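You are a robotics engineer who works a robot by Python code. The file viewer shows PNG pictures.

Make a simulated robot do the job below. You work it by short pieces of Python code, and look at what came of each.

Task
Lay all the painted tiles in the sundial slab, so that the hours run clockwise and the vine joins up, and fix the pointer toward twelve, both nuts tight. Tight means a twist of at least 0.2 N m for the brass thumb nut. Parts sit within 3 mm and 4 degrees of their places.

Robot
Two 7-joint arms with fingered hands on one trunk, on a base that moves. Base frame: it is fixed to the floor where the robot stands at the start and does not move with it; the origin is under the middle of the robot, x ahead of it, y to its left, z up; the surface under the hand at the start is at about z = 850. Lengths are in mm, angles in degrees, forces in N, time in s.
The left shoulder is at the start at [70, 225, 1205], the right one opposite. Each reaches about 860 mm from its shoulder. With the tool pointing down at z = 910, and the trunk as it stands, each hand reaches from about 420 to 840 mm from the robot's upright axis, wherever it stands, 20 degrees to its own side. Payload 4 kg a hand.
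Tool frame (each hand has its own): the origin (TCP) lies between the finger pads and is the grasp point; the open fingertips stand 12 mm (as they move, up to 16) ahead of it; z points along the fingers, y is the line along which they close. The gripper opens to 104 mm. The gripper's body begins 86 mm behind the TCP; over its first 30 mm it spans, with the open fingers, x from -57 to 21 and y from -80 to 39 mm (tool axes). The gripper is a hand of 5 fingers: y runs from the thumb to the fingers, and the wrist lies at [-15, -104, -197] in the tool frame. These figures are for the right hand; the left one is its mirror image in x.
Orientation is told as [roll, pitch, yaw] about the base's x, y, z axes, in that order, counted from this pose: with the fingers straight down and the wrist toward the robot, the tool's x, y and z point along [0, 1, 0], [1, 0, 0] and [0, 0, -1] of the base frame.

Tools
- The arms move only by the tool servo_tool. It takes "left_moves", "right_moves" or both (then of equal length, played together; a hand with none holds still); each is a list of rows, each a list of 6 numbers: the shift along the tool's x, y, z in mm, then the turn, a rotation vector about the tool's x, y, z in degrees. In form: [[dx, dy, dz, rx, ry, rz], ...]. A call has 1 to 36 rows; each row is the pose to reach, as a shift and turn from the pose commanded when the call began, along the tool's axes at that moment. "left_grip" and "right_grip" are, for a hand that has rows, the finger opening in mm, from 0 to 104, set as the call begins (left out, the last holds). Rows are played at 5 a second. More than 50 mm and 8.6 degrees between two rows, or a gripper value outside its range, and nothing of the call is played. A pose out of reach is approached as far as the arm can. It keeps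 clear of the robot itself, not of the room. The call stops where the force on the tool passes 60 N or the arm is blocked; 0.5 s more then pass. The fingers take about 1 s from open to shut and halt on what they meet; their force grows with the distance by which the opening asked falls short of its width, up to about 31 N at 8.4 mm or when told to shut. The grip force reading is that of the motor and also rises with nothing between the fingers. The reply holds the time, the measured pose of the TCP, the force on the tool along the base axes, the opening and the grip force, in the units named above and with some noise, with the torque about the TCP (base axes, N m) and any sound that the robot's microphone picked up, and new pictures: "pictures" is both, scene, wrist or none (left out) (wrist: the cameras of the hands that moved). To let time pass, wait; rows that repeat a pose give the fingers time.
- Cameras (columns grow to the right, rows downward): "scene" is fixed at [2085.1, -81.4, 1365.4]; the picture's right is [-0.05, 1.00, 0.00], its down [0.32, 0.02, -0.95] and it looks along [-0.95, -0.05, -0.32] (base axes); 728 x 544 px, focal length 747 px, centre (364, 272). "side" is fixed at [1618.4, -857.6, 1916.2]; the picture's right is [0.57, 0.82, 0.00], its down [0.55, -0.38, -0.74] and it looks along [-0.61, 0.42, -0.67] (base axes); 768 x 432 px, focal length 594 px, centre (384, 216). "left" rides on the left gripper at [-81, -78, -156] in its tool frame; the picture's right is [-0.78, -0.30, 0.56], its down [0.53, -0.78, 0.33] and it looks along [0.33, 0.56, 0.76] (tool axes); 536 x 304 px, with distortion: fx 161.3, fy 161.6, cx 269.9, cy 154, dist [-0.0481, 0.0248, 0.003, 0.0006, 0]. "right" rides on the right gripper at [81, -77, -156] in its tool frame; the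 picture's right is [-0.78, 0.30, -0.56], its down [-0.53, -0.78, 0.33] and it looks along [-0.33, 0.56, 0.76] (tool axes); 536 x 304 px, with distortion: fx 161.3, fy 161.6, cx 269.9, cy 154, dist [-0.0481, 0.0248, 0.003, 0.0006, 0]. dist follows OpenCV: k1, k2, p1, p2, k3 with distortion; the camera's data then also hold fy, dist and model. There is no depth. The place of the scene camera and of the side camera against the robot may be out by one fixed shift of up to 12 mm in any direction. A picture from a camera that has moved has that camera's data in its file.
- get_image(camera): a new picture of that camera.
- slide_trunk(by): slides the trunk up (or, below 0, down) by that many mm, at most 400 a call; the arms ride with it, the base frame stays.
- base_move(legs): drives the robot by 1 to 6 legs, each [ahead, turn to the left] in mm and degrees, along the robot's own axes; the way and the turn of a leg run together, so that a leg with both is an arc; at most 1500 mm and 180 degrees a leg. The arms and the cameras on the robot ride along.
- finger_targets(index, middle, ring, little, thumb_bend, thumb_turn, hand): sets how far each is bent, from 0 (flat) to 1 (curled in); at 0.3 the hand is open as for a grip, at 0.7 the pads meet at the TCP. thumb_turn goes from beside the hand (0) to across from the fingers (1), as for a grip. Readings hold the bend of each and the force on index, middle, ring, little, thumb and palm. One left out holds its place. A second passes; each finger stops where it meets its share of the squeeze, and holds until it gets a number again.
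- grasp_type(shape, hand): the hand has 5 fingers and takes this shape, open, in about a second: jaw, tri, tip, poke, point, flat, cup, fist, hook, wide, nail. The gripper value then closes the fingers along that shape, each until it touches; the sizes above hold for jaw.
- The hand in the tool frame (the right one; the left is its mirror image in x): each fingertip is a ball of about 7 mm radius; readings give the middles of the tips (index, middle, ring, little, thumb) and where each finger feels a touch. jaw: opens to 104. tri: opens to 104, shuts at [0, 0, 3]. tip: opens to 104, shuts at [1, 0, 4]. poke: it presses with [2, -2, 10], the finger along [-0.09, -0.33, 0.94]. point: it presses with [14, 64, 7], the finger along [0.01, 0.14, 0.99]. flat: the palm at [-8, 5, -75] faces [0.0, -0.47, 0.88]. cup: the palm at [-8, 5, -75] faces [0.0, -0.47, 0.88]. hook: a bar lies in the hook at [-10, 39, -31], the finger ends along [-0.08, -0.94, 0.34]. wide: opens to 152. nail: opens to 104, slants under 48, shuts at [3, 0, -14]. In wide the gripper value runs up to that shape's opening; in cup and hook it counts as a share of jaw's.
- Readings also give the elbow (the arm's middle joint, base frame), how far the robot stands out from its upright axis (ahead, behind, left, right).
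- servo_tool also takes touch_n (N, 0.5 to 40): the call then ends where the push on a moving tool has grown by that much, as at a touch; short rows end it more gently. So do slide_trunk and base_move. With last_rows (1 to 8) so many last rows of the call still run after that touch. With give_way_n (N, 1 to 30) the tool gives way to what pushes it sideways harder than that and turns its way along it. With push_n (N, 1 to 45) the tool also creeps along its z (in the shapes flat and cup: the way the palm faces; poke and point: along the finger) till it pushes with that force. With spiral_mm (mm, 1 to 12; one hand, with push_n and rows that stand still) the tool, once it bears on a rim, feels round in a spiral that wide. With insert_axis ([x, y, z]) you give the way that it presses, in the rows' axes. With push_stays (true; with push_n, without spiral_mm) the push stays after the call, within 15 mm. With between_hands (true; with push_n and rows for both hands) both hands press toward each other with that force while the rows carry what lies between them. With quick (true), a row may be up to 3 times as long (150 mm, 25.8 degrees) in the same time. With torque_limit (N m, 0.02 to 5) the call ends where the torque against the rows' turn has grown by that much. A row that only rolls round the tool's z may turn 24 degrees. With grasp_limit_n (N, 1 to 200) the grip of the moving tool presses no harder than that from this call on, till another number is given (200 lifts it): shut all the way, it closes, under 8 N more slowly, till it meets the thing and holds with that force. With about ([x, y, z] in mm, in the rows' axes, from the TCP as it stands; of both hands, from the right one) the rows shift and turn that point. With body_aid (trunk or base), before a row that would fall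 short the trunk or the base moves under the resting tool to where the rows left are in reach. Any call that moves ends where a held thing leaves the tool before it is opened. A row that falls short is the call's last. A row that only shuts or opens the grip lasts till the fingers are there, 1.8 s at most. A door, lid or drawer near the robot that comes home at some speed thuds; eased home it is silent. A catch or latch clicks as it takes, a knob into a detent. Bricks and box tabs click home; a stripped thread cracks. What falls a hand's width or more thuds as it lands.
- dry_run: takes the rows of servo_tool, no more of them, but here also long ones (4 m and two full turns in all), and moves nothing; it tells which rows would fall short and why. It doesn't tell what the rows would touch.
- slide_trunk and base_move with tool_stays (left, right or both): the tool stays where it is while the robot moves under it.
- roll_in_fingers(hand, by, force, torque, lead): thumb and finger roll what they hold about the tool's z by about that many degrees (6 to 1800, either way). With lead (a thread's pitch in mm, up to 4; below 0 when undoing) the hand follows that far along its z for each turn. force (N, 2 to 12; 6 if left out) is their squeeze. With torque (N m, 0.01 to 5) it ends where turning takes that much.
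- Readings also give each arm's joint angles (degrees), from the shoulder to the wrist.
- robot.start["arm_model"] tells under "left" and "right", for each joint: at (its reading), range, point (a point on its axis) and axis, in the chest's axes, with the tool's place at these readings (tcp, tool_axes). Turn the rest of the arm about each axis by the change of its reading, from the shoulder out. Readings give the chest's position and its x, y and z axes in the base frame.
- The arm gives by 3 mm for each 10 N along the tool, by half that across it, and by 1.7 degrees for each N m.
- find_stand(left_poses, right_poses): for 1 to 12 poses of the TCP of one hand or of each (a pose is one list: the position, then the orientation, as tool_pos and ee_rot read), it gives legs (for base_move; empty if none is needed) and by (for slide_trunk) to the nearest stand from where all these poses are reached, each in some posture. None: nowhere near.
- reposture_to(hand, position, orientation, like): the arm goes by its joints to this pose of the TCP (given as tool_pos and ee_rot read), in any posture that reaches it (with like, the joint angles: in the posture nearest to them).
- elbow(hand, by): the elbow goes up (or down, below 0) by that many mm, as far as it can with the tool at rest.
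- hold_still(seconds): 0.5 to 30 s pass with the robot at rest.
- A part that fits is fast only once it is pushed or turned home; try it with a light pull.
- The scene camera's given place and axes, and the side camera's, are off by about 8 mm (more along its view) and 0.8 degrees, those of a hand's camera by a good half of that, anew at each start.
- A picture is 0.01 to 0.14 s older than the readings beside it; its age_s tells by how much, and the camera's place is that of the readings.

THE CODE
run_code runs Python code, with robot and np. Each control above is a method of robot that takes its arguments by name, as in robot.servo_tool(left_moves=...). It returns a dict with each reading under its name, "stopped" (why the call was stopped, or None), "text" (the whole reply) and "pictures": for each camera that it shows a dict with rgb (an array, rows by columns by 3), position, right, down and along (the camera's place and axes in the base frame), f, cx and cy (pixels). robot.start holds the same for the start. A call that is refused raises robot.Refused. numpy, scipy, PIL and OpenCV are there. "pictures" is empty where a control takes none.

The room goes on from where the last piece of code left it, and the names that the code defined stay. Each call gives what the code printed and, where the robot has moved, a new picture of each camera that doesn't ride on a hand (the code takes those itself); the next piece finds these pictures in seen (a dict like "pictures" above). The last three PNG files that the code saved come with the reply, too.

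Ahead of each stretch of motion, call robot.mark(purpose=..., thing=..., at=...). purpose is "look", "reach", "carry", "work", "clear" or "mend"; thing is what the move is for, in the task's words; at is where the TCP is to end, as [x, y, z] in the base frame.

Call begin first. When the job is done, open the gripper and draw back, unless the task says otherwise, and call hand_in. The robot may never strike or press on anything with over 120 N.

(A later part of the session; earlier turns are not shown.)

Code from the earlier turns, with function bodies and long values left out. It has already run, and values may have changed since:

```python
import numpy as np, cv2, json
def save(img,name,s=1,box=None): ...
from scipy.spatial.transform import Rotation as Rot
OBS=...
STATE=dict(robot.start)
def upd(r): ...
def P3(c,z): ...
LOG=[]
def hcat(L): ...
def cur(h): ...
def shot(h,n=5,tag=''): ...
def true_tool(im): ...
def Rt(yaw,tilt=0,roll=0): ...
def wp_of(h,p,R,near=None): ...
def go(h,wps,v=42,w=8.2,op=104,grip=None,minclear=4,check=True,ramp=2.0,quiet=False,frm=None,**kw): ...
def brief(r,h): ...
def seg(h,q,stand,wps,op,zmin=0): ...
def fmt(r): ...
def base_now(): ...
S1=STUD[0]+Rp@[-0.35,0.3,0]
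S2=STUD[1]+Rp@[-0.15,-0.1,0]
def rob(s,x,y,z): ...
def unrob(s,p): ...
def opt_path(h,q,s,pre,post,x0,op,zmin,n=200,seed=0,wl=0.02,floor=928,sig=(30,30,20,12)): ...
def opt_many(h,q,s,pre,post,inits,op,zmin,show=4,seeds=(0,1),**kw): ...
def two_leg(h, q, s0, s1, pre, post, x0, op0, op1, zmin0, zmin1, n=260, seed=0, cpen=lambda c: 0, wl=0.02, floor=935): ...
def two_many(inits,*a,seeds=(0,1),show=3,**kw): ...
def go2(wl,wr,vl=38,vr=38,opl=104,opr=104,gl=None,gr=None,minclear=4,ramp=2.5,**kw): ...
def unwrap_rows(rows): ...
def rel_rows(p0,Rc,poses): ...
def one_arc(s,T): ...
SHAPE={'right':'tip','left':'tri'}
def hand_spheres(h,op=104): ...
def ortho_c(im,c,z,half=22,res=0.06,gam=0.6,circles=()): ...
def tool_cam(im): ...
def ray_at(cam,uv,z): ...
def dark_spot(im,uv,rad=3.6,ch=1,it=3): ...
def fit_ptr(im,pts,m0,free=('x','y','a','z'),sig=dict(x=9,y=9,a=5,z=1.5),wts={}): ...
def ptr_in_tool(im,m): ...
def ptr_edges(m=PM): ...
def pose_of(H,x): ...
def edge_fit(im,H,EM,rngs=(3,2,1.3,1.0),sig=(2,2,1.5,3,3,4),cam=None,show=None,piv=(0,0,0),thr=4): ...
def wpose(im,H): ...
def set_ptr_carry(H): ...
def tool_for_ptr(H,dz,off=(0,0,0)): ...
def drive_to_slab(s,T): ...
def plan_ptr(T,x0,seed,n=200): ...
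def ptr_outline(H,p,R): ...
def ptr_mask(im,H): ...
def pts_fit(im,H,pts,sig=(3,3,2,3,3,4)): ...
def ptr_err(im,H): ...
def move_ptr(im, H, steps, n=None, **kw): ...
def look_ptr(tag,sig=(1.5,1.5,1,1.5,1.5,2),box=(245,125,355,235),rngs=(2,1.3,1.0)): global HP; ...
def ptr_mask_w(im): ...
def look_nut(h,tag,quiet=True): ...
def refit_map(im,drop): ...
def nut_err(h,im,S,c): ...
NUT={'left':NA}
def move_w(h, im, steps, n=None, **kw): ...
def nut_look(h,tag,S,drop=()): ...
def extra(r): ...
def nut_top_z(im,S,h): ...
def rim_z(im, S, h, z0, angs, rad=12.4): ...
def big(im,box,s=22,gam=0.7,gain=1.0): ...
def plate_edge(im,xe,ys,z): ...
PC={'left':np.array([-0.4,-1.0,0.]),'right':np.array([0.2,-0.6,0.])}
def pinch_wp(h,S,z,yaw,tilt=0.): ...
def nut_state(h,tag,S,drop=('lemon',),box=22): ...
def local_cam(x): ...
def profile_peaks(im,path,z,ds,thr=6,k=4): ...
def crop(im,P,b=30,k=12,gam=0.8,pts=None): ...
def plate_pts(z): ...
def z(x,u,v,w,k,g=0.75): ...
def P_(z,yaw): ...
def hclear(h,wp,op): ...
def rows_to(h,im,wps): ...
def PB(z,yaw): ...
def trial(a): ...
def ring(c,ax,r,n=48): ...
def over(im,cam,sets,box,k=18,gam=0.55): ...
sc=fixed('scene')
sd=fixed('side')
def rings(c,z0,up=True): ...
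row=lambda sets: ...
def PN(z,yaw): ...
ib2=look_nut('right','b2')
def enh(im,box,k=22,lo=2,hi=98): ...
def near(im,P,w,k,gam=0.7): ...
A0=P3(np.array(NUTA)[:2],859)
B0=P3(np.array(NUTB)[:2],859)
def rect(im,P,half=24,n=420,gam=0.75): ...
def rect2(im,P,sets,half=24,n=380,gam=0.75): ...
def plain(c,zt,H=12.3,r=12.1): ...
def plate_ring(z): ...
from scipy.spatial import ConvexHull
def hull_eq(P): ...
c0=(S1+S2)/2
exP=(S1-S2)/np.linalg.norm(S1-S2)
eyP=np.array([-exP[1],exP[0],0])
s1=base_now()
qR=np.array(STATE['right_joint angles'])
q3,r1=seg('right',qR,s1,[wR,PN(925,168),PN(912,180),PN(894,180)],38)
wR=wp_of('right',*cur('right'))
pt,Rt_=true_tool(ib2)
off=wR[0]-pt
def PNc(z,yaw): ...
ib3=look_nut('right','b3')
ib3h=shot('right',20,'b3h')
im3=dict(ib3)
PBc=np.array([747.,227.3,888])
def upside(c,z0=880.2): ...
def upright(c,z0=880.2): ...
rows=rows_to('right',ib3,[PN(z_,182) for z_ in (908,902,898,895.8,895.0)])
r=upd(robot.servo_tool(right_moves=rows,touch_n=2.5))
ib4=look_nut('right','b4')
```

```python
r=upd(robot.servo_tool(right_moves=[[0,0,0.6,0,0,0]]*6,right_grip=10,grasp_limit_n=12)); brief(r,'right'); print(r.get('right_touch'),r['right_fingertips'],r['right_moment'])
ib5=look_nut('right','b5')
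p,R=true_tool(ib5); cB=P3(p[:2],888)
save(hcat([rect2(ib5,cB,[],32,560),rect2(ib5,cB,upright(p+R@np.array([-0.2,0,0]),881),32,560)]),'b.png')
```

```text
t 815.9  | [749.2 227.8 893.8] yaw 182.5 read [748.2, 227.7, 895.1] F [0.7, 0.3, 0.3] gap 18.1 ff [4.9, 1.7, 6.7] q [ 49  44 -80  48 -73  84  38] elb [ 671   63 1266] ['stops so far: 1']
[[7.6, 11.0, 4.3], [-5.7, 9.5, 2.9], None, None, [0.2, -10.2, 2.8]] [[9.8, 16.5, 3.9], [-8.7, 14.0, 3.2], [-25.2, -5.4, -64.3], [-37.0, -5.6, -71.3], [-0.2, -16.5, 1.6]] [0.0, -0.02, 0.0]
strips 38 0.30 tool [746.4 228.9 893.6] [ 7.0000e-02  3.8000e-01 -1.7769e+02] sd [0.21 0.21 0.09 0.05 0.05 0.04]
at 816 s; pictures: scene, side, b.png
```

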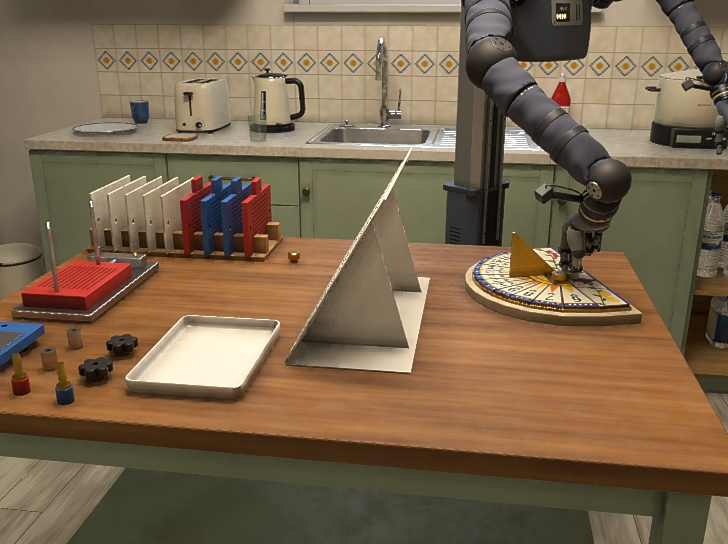

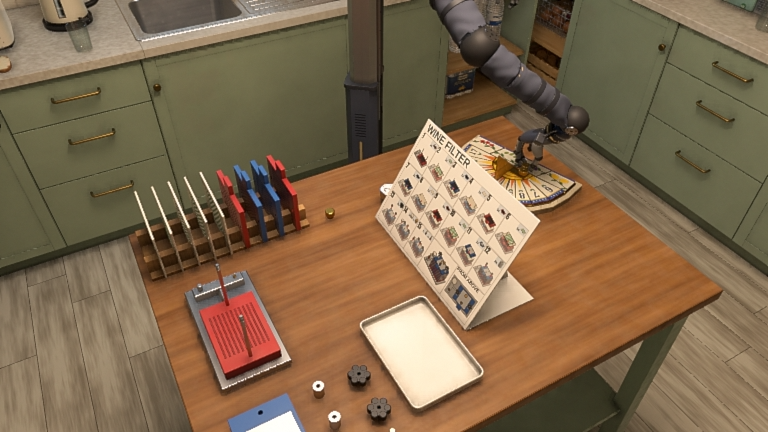

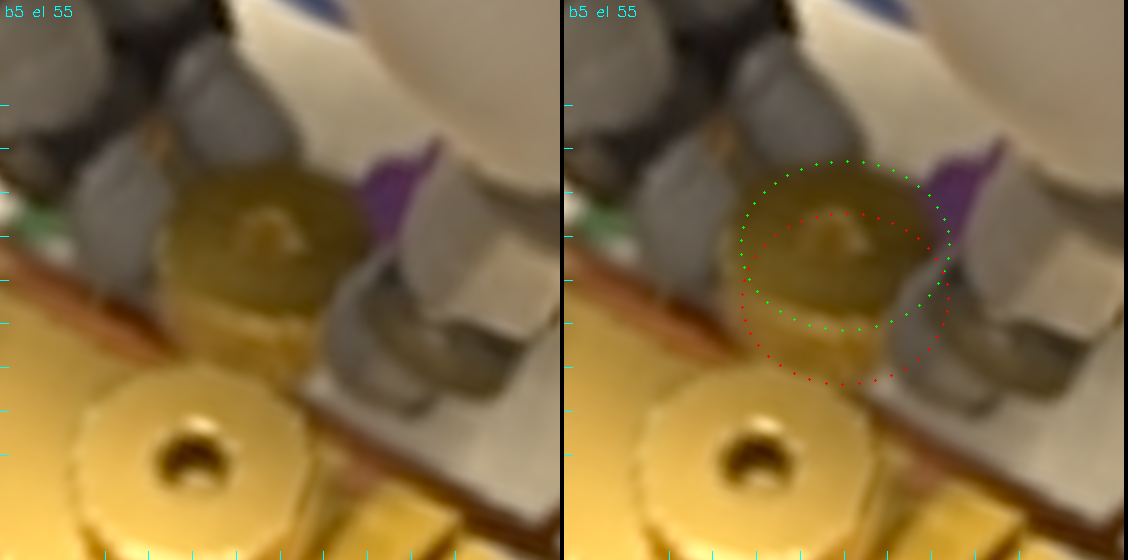

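```python
robot.mark(purpose='carry',thing='second brass thumb nut',at=[float(S2[0]),float(S2[1]),901.0])
r=upd(robot.servo_tool(right_moves=[[0,0,-z_,0,0,0] for z_ in (2,6,12,19,25)])); brief(r,'right'); print(r.get('right_touch'),r['right_fingertips'],r['right_moment'])
ib6=look_nut('right','b6'); ib6h=shot('right',20,'b6h'); im6=dict(ib6); im6['rgb']=ib6h['rgb']
p,R=true_tool(ib6); cB=p+R@np.array([0,0,6.])
scB=dict(sc); scB['tag']='scene'; scB['rgb']=np.mean([robot.get_image(camera='scene')['pictures']['scene']['rgb'].astype(float) for i in range(16)],0)
sdB=dict(sd); sdB['tag']='side'; sdB['rgb']=np.mean([robot.get_image(camera='side')['pictures']['side']['rgb'].astype(float) for i in range(16)],0)
def nutmodel(p,R,c,ax=(0,0,1)):
    ax=np.array(ax,float); ax/=np.linalg.norm(ax); c=np.array(c,float)
    return [(p+ring(c,ax,11.6,40)@R.T,(0,255,0)),(p+ring(c+10.5*ax,ax,12,40)@R.T,(255,0,0))]
M=nutmodel(p,R,(0.5,0.8,-1.5))
save(np.vstack([hcat([rect2(v_,cB,[],28,500) for v_ in (im6,scB,sdB)]),hcat([rect2(v_,cB,M,28,500) for v_ in (im6,scB,sdB)])]),'b.png')
```

```text
t 817.3  | [749.  226.3 918.7] yaw 182.5 read [747.5, 227.5, 921.1] F [0.1, 0.1, 0.1] gap 18.1 ff [4.9, 1.9, 6.6] q [ 51  48 -80  55 -73  85  42] elb [ 673   52 1282] ['stops so far: 1']
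[[8.8, 11.1, 4.0], [-5.7, 9.6, 3.4], None, None, [-0.1, -9.9, 2.9]] [[9.8, 16.5, 3.9], [-8.7, 14.0, 3.2], [-25.7, -5.2, -64.9], [-37.0, -5.6, -71.3], [-0.2, -16.5, 1.6]] [0.0, 0.02, 0.03]
strips 34 0.28 tool [746.9 228.4 919.8] [-1.0000e-02  4.1000e-01 -1.7772e+02] sd [0.26 0.26 0.12 0.05 0.06 0.04]
at 817 s; pictures: scene, side, b.png
```

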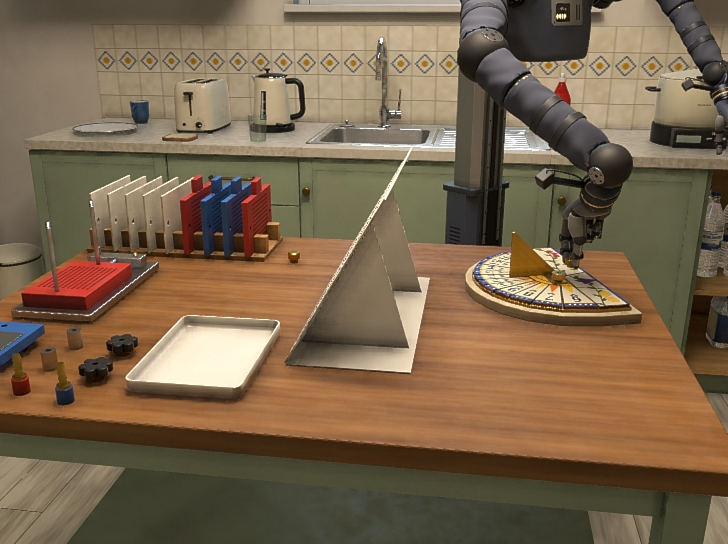

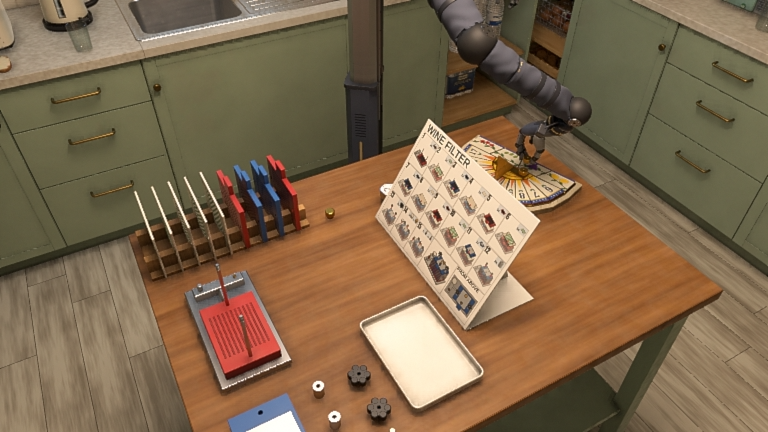

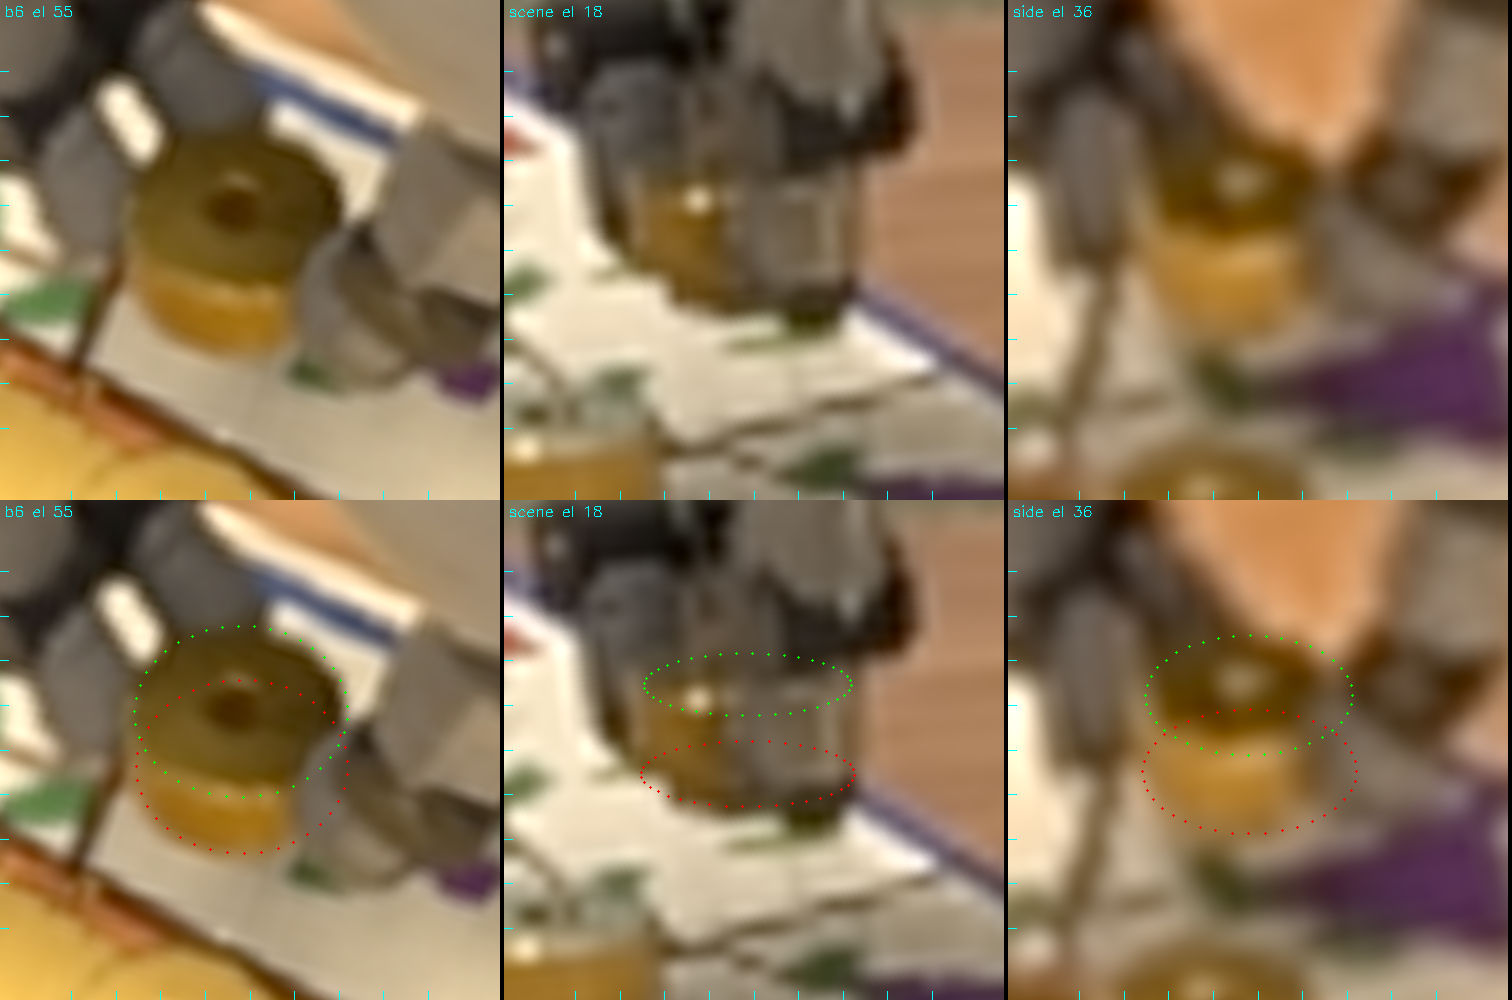

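```python
PC['right']=np.array([1.2,1.3,0.]); NUT['right']=np.array([1.2,1.3,10.3])
wR=wp_of('right',*cur('right')); pt,_=true_tool(ib6); off=wR[0]-pt; print(off)
def PBc_(z,yaw): w=PB(z,yaw); return (w[0]+off*[0.8,0.5,0],w[1],w[2])
s1=base_now(); qR=np.array(STATE['right_joint angles'])
wps=[(c0+exP*2+eyP*30+[0,0,930],160,0),(c0-exP*34+eyP*13+[0,0,926],125,0),PBc_(912,108)]
q3,r1=seg('right',qR,s1,[wR]+wps,20); print(fmt(r1))
r=go('right',wps,v=12,w=6,op=20,ramp=2.5,minclear=4)
print(r.get('right_touch'))
ib7,e=nut_look('right','b7',S2)
p,R=true_tool(ib7); cB=p+R@np.array([0,0,6.])
save(hcat([rect2(ib7,cB,[],28,500),rect2(ib7,cB,nutmodel(p,R,(1.2,1.3,-2))+[(ring(S2+[0,0,893],[0,0,1],3,12),(0,200,255))],28,500)]),'b.png')
```

```text
[ 2.16672145 -2.11690146 -1.03005219]
m32(J6) arm 58 card hand 6 stud2 body 305 err 1 dq 6 n 8 q [26, 75, -75, 91, -51, 26, 90]
rows 15 clear (6.0, 'stud2', 0.96) t 820.8  | [686.5 183.  913.4] yaw 107.9 read [684.5, 183.4, 914.5] F [-0.1, -0.2, -0.3] gap 17.4 ff [4.1, 2.0, 5.9] q [ 26  75 -75  92 -53  26  92] elb [ 640 -103 1335] ['stops so far: 1']
[[8.1, 10.6, 3.5], [-6.9, 8.6, 2.8], None, None, [0.1, -10.8, 2.2]]
strips 25 0.12 tool [683.9 183.9 912.3] [ -0.27  -0.41 107.7 ] sd [0.3  0.32 0.15 0.08 0.07 0.04]
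bore px [270.84 182.03] nut bottom [ -1.35   1.2  902.04]
at 821 s; pictures: scene, side, a.png, b.png
```

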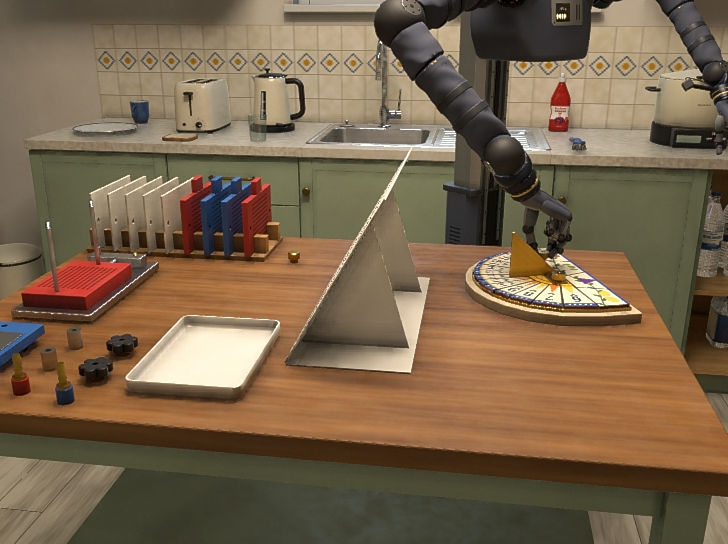

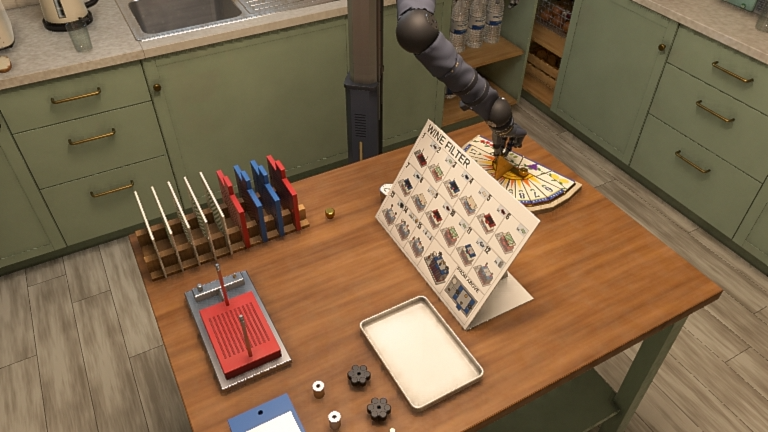

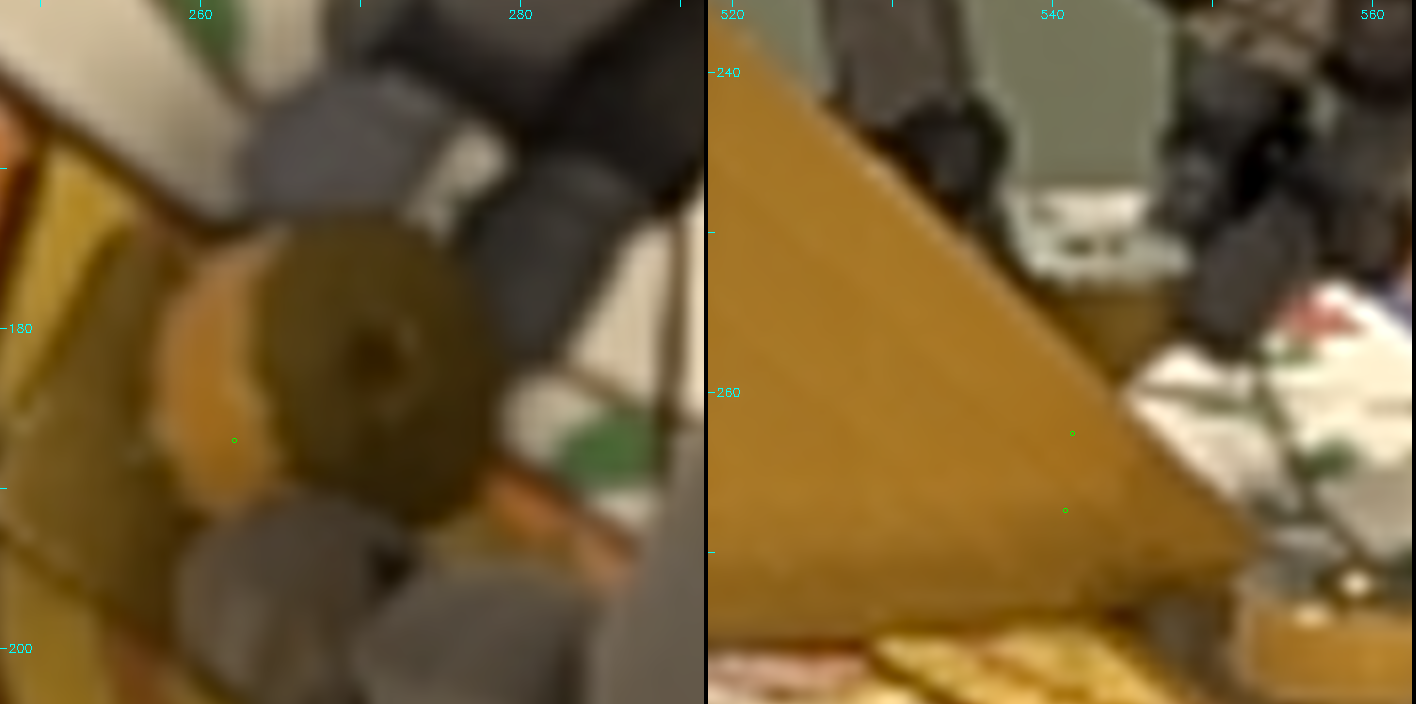

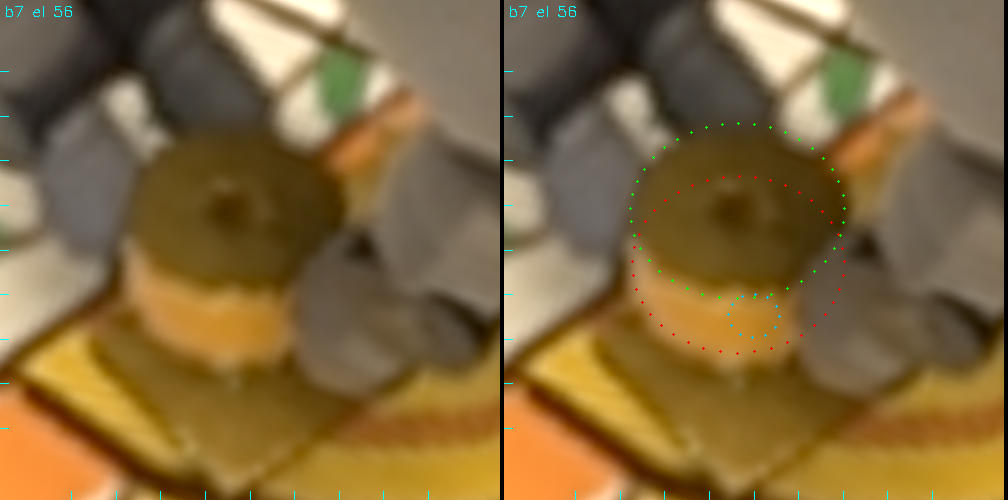

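```python
aN=np.array([0.72*np.sin(np.radians(4)),-0.69*np.sin(np.radians(4)),np.cos(np.radians(4))]); cBot=np.array([1.2,1.3,-2.])+14.5*aN
Rlev=Rot.from_rotvec(np.cross(aN,[0,0,1.])/np.linalg.norm(np.cross(aN,[0,0,1.]))*np.radians(4)).as_matrix()
def rows_pose(im,poses):
    p,R=true_tool(im); return [[float(v) for v in np.r_[R.T@(q_-p),np.degrees(Rot.from_matrix(R.T@R2).as_rotvec())]] for q_,R2 in poses]
def nutpose(zb,yaw=108.,f=1.0):
    R2=Rt(yaw,0)@Rot.from_rotvec(Rot.from_matrix(Rlev).as_rotvec()*f).as_matrix(); return (P3(S2[:2],zb)-R2@cBot,R2)
print(nutpose(895.5)[1]@aN)
rows=rows_pose(ib7,[nutpose(898.5,f=0.5),nutpose(896.5),nutpose(895.5)]); print(np.round(rows,2))
r=upd(robot.servo_tool(right_moves=rows,touch_n=2)); brief(r,'right'); print(r.get('right_touch'))
ib8=look_nut('right','b8'); p,R=true_tool(ib8); print('bottom',np.round(p+R@cBot-S2,2),'axis',np.round(R@aN,3))
cB=p+R@np.array([0,0,6.])
save(hcat([rect2(ib8,cB,[],28,500),rect2(ib8,cB,nutmodel(p,R,(1.2,1.3,-2),aN)+[(ring(S2+[0,0,893],[0,0,1],3,12),(0,200,255))],28,500)]),'b.png')
```

```text
[ 9.06090517e-05  1.68851576e-04 -9.99986600e-01]
[[-1.39 -1.09  1.34 -0.98 -1.17 -0.3 ]
 [-1.06 -1.41  3.33 -2.37 -2.61 -0.3 ]
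 [-1.06 -1.41  4.33 -2.37 -2.61 -0.3 ]]
t 821.7  | [688.8 181.7 907.4] yaw 108.2 read [687.4, 182.9, 909.2] F [-0.3, -0.1, 0.6] gap 17.4 ff [4.6, 2.2, 6.5] q [ 21  75 -71  91 -45  24  81] elb [ 636 -111 1331] ['stops so far: 1']
[[8.0, 9.7, 4.0], [-5.8, 9.5, 3.1], None, None, [0.3, -11.7, 3.4]]
strips 24 0.14 tool [685.6 182.1 907.4] [ -2.8   -2.75 108.07] sd [0.28 0.3  0.14 0.08 0.07 0.04]
bottom [ 2.0000e-01 -8.2000e-01  8.9489e+02] axis [-0.001 -0.001 -1.   ]
at 822 s; pictures: scene, side, b.png
```

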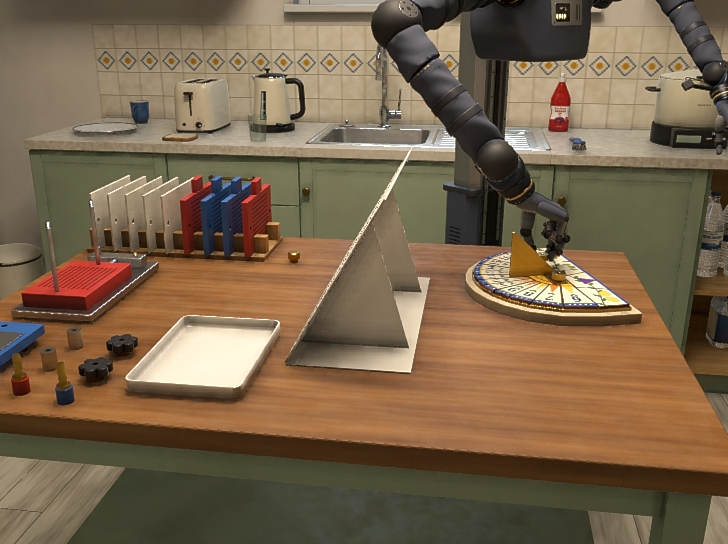

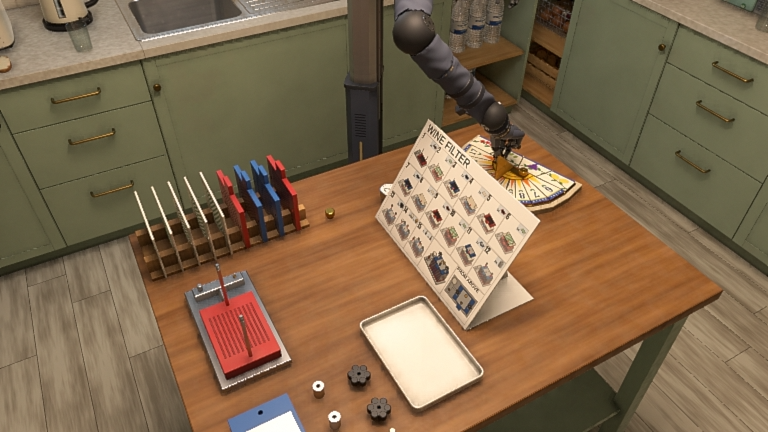

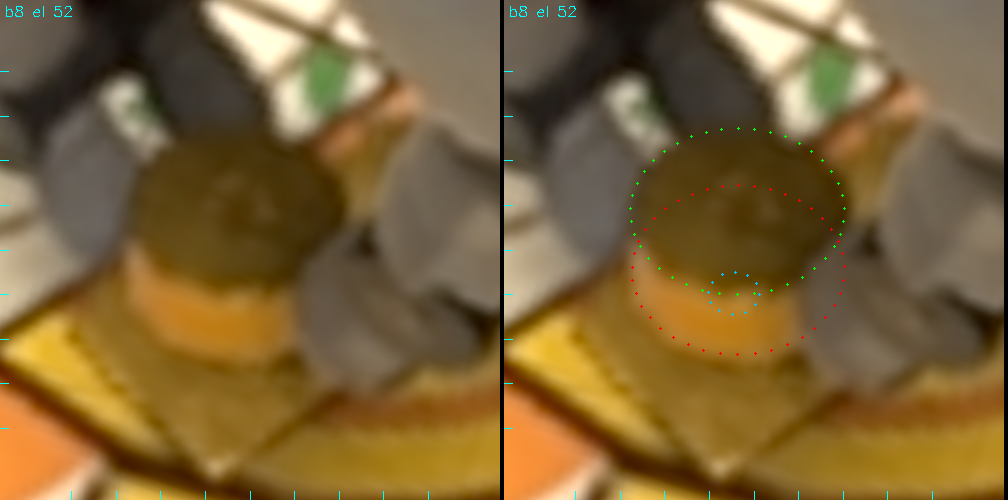

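```python
p,R=true_tool(ib8); b_=p+R@cBot
poses=[(p+[-0.1,0.7,-dz],R) for dz in (1,2.5,4,5.5,7,8.2,9.2)]
r=upd(robot.servo_tool(right_moves=rows_pose(ib8,poses),touch_n=2)); brief(r,'right'); print(r.get('right_touch'),r['right_moment'])
ib9=look_nut('right','b9'); p,R=true_tool(ib9); print('bottom',np.round(p+R@cBot-S2,2),'axis',np.round(R@aN,3))
cB=p+R@np.array([0,0,6.])
save(hcat([rect2(ib9,cB,[],28,500),rect2(ib9,cB,nutmodel(p,R,(1.2,1.3,-2),aN)+[(ring(S2+[0,0,893],[0,0,1],3,12),(0,200,255))],28,500)]),'b.png')
```

```text
t 823.4 stopped in row 6 (right hand): the force on the tool changed by as much as was asked; the  | [687.2 181.  901.9] yaw 108.1 read [685.6, 183.0, 904.1] F [3.1, 0.2, -1.5] gap 17.5 ff [4.4, 2.3, 6.8] q [ 21  74 -71  90 -45  24  81] elb [ 632 -104 1330] ['stops so far: 1']
[[8.1, 10.8, 4.1], [-6.6, 9.7, 1.6], None, None, [1.2, -11.2, 2.6]] [-0.02, 0.0, 0.02]
strips 24 0.15 tool [685.3 183.4 901.2] [ -2.76  -2.77 108.03] sd [0.27 0.31 0.14 0.08 0.07 0.04]
bottom [-1.1000e-01  4.3000e-01  8.8874e+02] axis [-0.002 -0.    -1.   ]
at 823 s; pictures: scene, side, b.png
```

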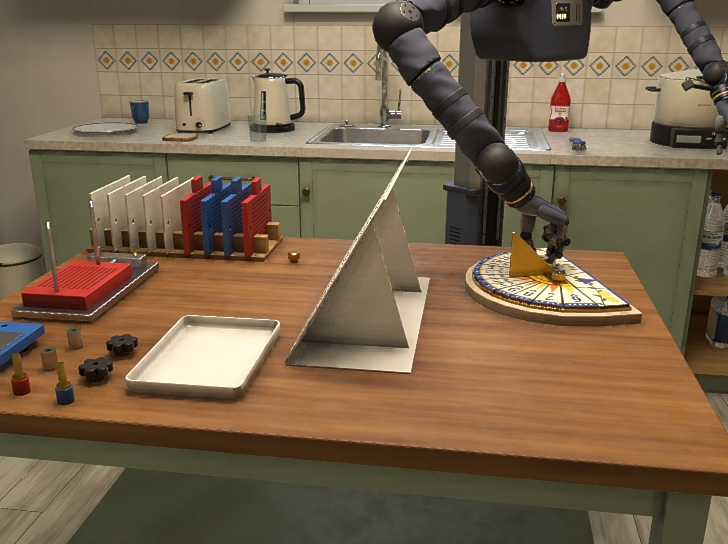

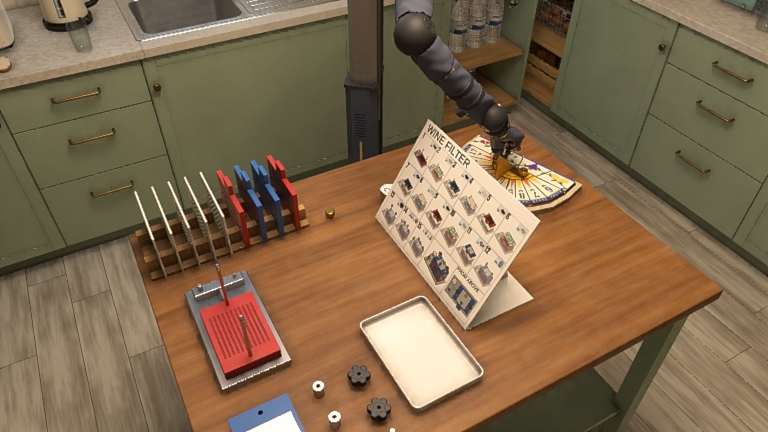

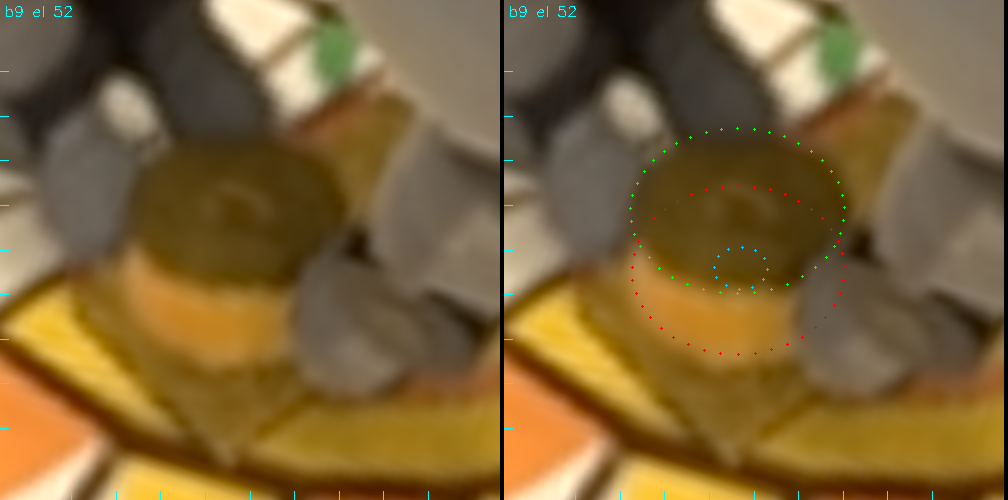

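```python
p,R=true_tool(ib9); rows=rows_pose(ib9,[(p+[0.8,0,0],R)]*5)
r=upd(robot.servo_tool(right_moves=rows,push_n=3)); brief(r,'right'); print(r.get('right_touch'),r['right_moment'],[l for l in r['text'].split('\n') if 'mean' in l])
ib10=look_nut('right','b10'); p,R=true_tool(ib10); print('bottom',np.round(p+R@cBot-S2,2),'axis',np.round(R@aN,3))
cB=S2+[0,0,896]
save(hcat([rect2(ib10,cB,[],28,500),rect2(ib10,cB,plain(S2,902.1,11)+[(ring(S2+[0,0,893],[0,0,1],3,12),(0,200,255))],28,500)]),'b.png')
```

```text
t 824.7  | [688.4 181.6 900.6] yaw 108.2 read [686.8, 183.0, 903.8] F [0.6, -0.1, 2.1] gap 18.1 ff [6.4, 3.0, 9.6] q [ 21  74 -71  90 -45  24  80] elb [ 634 -104 1326] ['stops so far: 1']
[[8.1, 10.1, 4.3], [-6.3, 8.7, 2.3], None, None, [1.3, -10.7, 2.9]] [-0.02, -0.03, -0.05] ['left_mean force: [0.12, 0.18, 0.03]', 'right_mean force: [0.78, -0.5, 2.26]']
strips 24 0.14 tool [685.5 183.6 900.4] [ -2.76  -2.8  108.02] sd [0.27 0.31 0.13 0.08 0.07 0.04]
bottom [8.0000e-02 6.3000e-01 8.8788e+02] axis [-0.002 -0.    -1.   ]
at 825 s; pictures: scene, side, b.png
```

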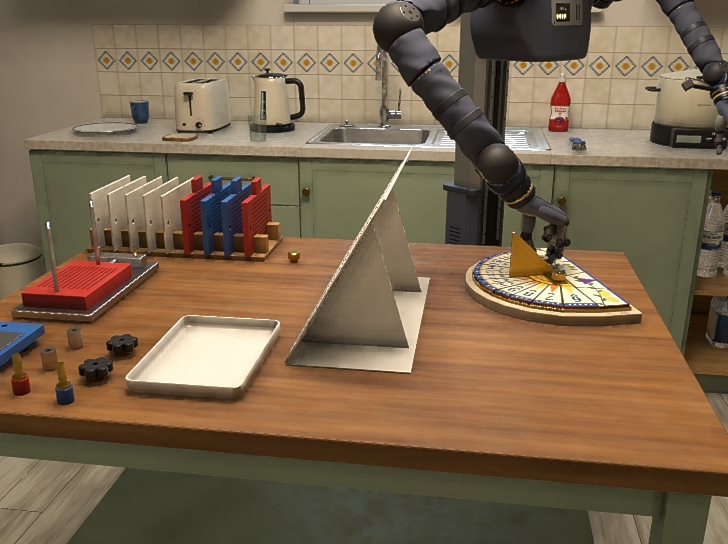

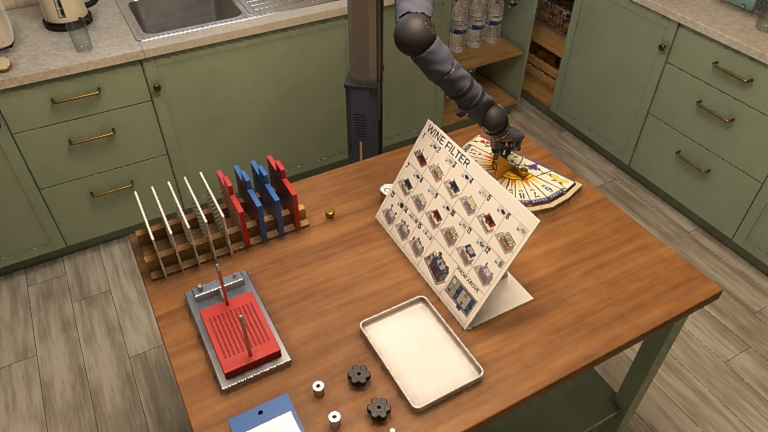

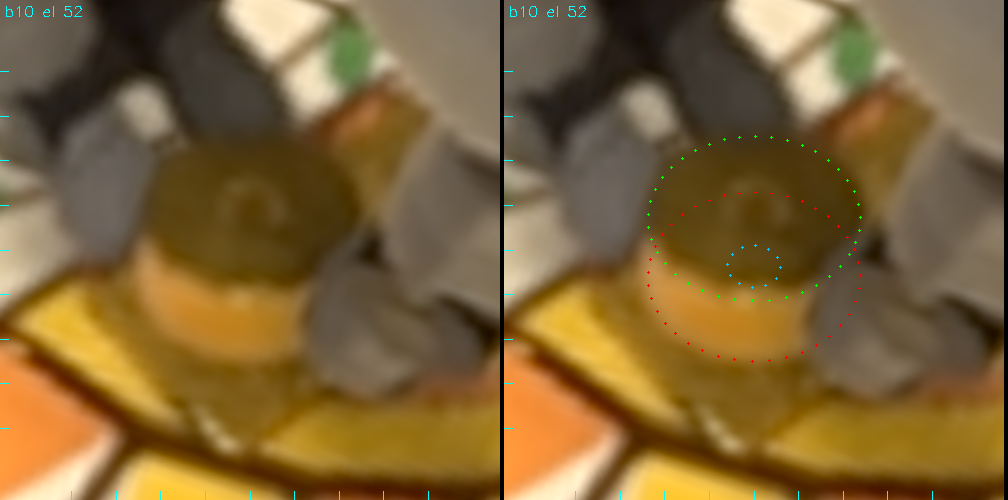

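```python
robot.mark(purpose='reach',thing='second brass thumb nut, fingertip pinch for rolling',at=[float(S2[0]),float(S2[1]),901.3])
PC['right']=np.array([0.2,-0.7,0.])
r=upd(robot.servo_tool(right_moves=[[0,0,0,0,0,0]],right_grip=38)); brief(r,'right'); print(r.get('right_touch'))
ib11=look_nut('right','b11')
rows=rows_pose(ib11,[(PB(z_,107)[0],Rt(107,0)@Rot.from_rotvec(Rot.from_matrix(Rlev).as_rotvec()*f).as_matrix()) for z_,f in ((905,0.8),(913,0.4),(920.5,0))])
r=upd(robot.servo_tool(right_moves=rows)); brief(r,'right')
r=upd(robot.grasp_type(shape='tip',hand='right')); SHAPE['right']='tip'; brief(r,'right')
ib12=look_nut('right','b12')
cB=S2+[0,0,896]
save(np.vstack([hcat([rect2(v_,cB,[],24,440),rect2(v_,cB,plain(S2,902.1,11),24,440)]) for v_ in (ib11,ib12)]),'b.png')
```

```text
t 826.2  | [687.1 183.  899.8] yaw 108.3 read [687.1, 183.2, 901.1] F [-0.2, -0.6, -0.3] gap 37.9 ff [0.0, 0.0, 0.0] q [ 21  74 -71  90 -45  24  80] elb [ 633 -104 1328] ['stops so far: 1']
None
strips 24 0.14 tool [685.  183.6 898.9] [ -2.74  -2.79 108.06] sd [0.27 0.3  0.13 0.08 0.07 0.04]
t 827.3  | [687.  182.2 922.3] yaw 107.3 read [685.7, 184.4, 923.7] F [0.0, 0.2, 0.1] gap 37.8 ff [0.1, 0.1, 0.0] q [ 28  76 -76  94 -55  26  96] elb [ 640 -106 1346] ['stops so far: 1']
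t 828.2  | [687.1 182.2 922.2] yaw 107.3 read [685.9, 184.3, 923.6] F [-0.4, -0.2, 0.1] gap 96.3 ff [0.0, 0.1, 0.0] q [ 28  76 -76  94 -55  26  95] elb [ 640 -106 1346] ['stops so far: 1']
strips 31 0.12 tool [684.  183.8 921.1] [ -0.3    0.19 107.12] sd [0.31 0.32 0.16 0.08 0.07 0.04]
at 828 s; pictures: scene, side, b.png
```

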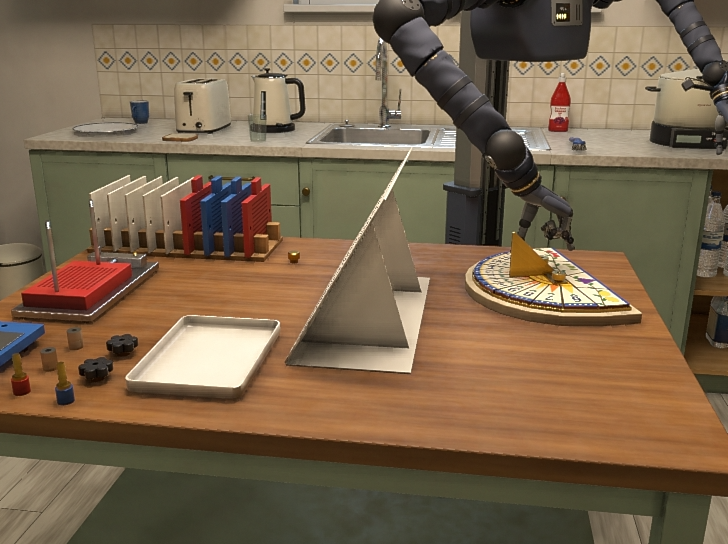

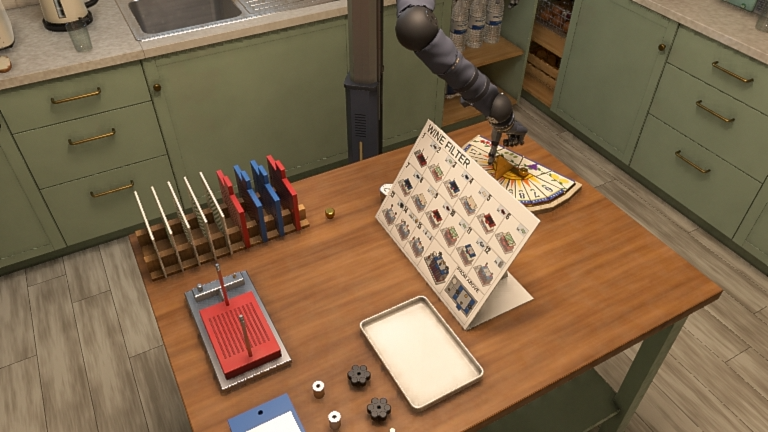

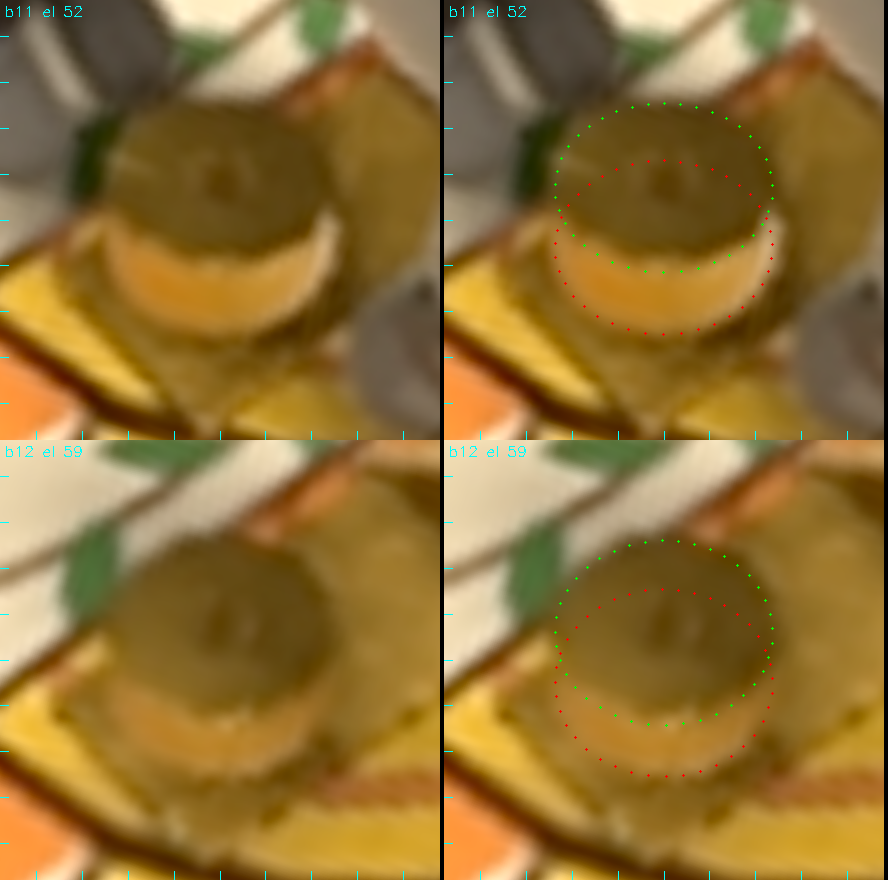

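```python
rows=rows_to('right',ib12,[PB(z_,107) for z_ in (918,912,906,902.5,901.5)])
r=upd(robot.servo_tool(right_moves=rows,right_grip=34,touch_n=3)); brief(r,'right'); print(r.get('right_touch'),r['right_fingertips'])
def nutB_state(tag,zt):
    im=look_nut('right',tag); p,R=true_tool(im); print('stud in tool',np.round(R.T@(P3(S2[:2],p[2]-4)-p),2),'tool z %.2f'%p[2])
    cB=S2+[0,0,894]; save(hcat([rect2(im,cB,[],24,440)]+[rect2(im,cB,plain(S2,z_,11),24,440) for z_ in zt]),'b.png'); return im
ib13=nutB_state('b13',(902.5,))
```

```text
t 829.9  | [686.5 184.1 902.7] yaw 107.2 read [686.3, 185.6, 904.1] F [0.3, 0.3, -0.3] gap 34.8 ff [0.0, 0.0, 0.0] q [ 27  74 -76  90 -53  26  92] elb [ 640  -96 1332] ['stops so far: 1']
None [[-0.1, 23.1, 4.0], [-7.9, -4.0, -46.9], [-24.1, -7.0, -54.9], [-37.5, -7.3, -61.9], [-0.4, -27.1, 3.6]]
strips 26 0.10 tool [683.5 185.3 901.5] [  0.23   0.16 107.12] sd [0.29 0.31 0.15 0.08 0.07 0.04]
stud in tool [ 0.21 -1.56  4.01] tool z 901.49
at 830 s; pictures: scene, side, b.png
```

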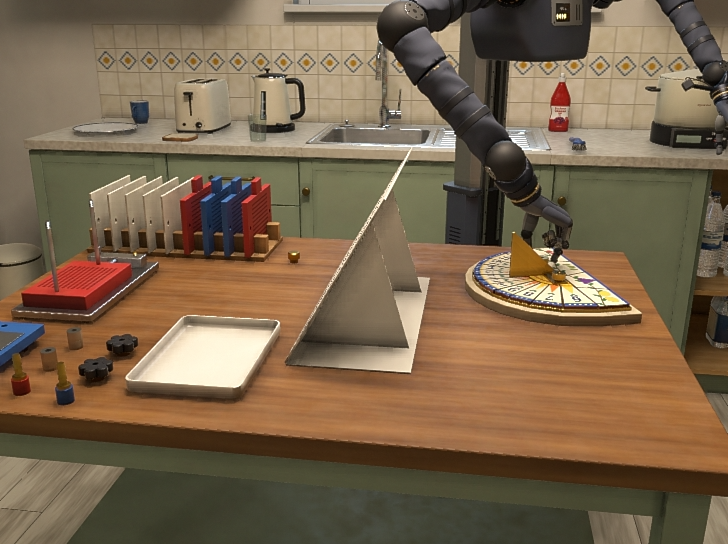

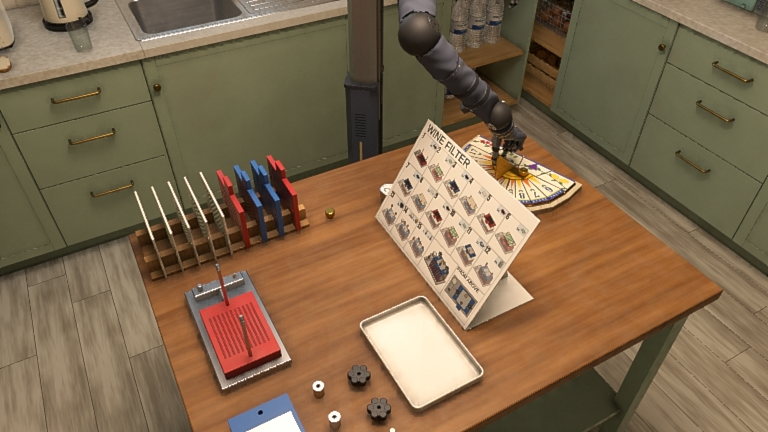

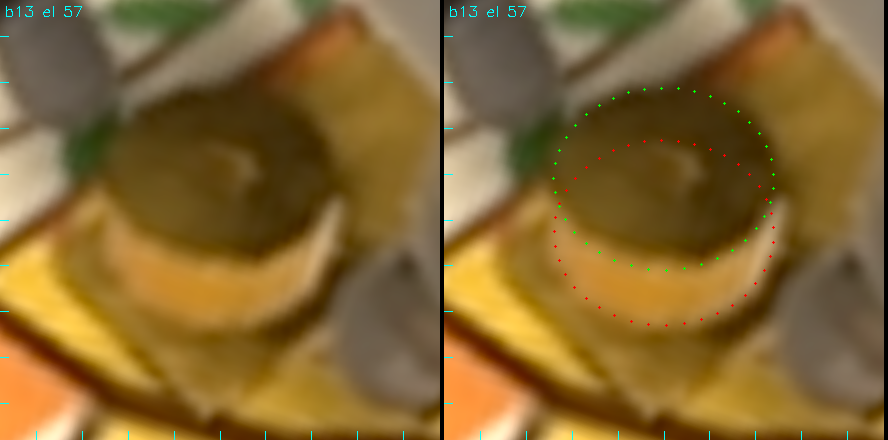

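```python
robot.mark(purpose='work',thing='second brass thumb nut',at=[float(S2[0]),float(S2[1]),898.5])
r=upd(robot.roll_in_fingers(hand='right',by=360,force=6,lead=1.0)); brief(r,'right'); print(r['right_moment'],r.get('right_touch'),r['right_fingertips'])
ib14=nutB_state('b14',(902.5,901.3))
```

```text
t 852.7  | [687.  184.  901.7] yaw 107.2 read [684.7, 184.7, 903.0] F [0.7, 0.5, 0.4] gap 22.5 ff [0.1, 0.0, 0.1] q [ 27  73 -76  90 -53  26  92] elb [ 640  -96 1330] ['stops so far: 1', 'fingers rolled: 361.0', 'strokes: 10']
[0.0, -0.01, 0.01] None [[9.1, 18.0, 3.6], [-8.8, -2.9, -46.7], [-24.1, -7.0, -54.9], [-36.2, -6.9, -61.6], [-8.8, -20.8, 2.7]]
strips 28 0.12 tool [683.2 185.6 900.5] [  0.25   0.11 107.14] sd [0.29 0.3  0.14 0.08 0.08 0.04]
stud in tool [-0.01 -1.99  4.  ] tool z 900.48
at 853 s; pictures: scene, side, b.png
```

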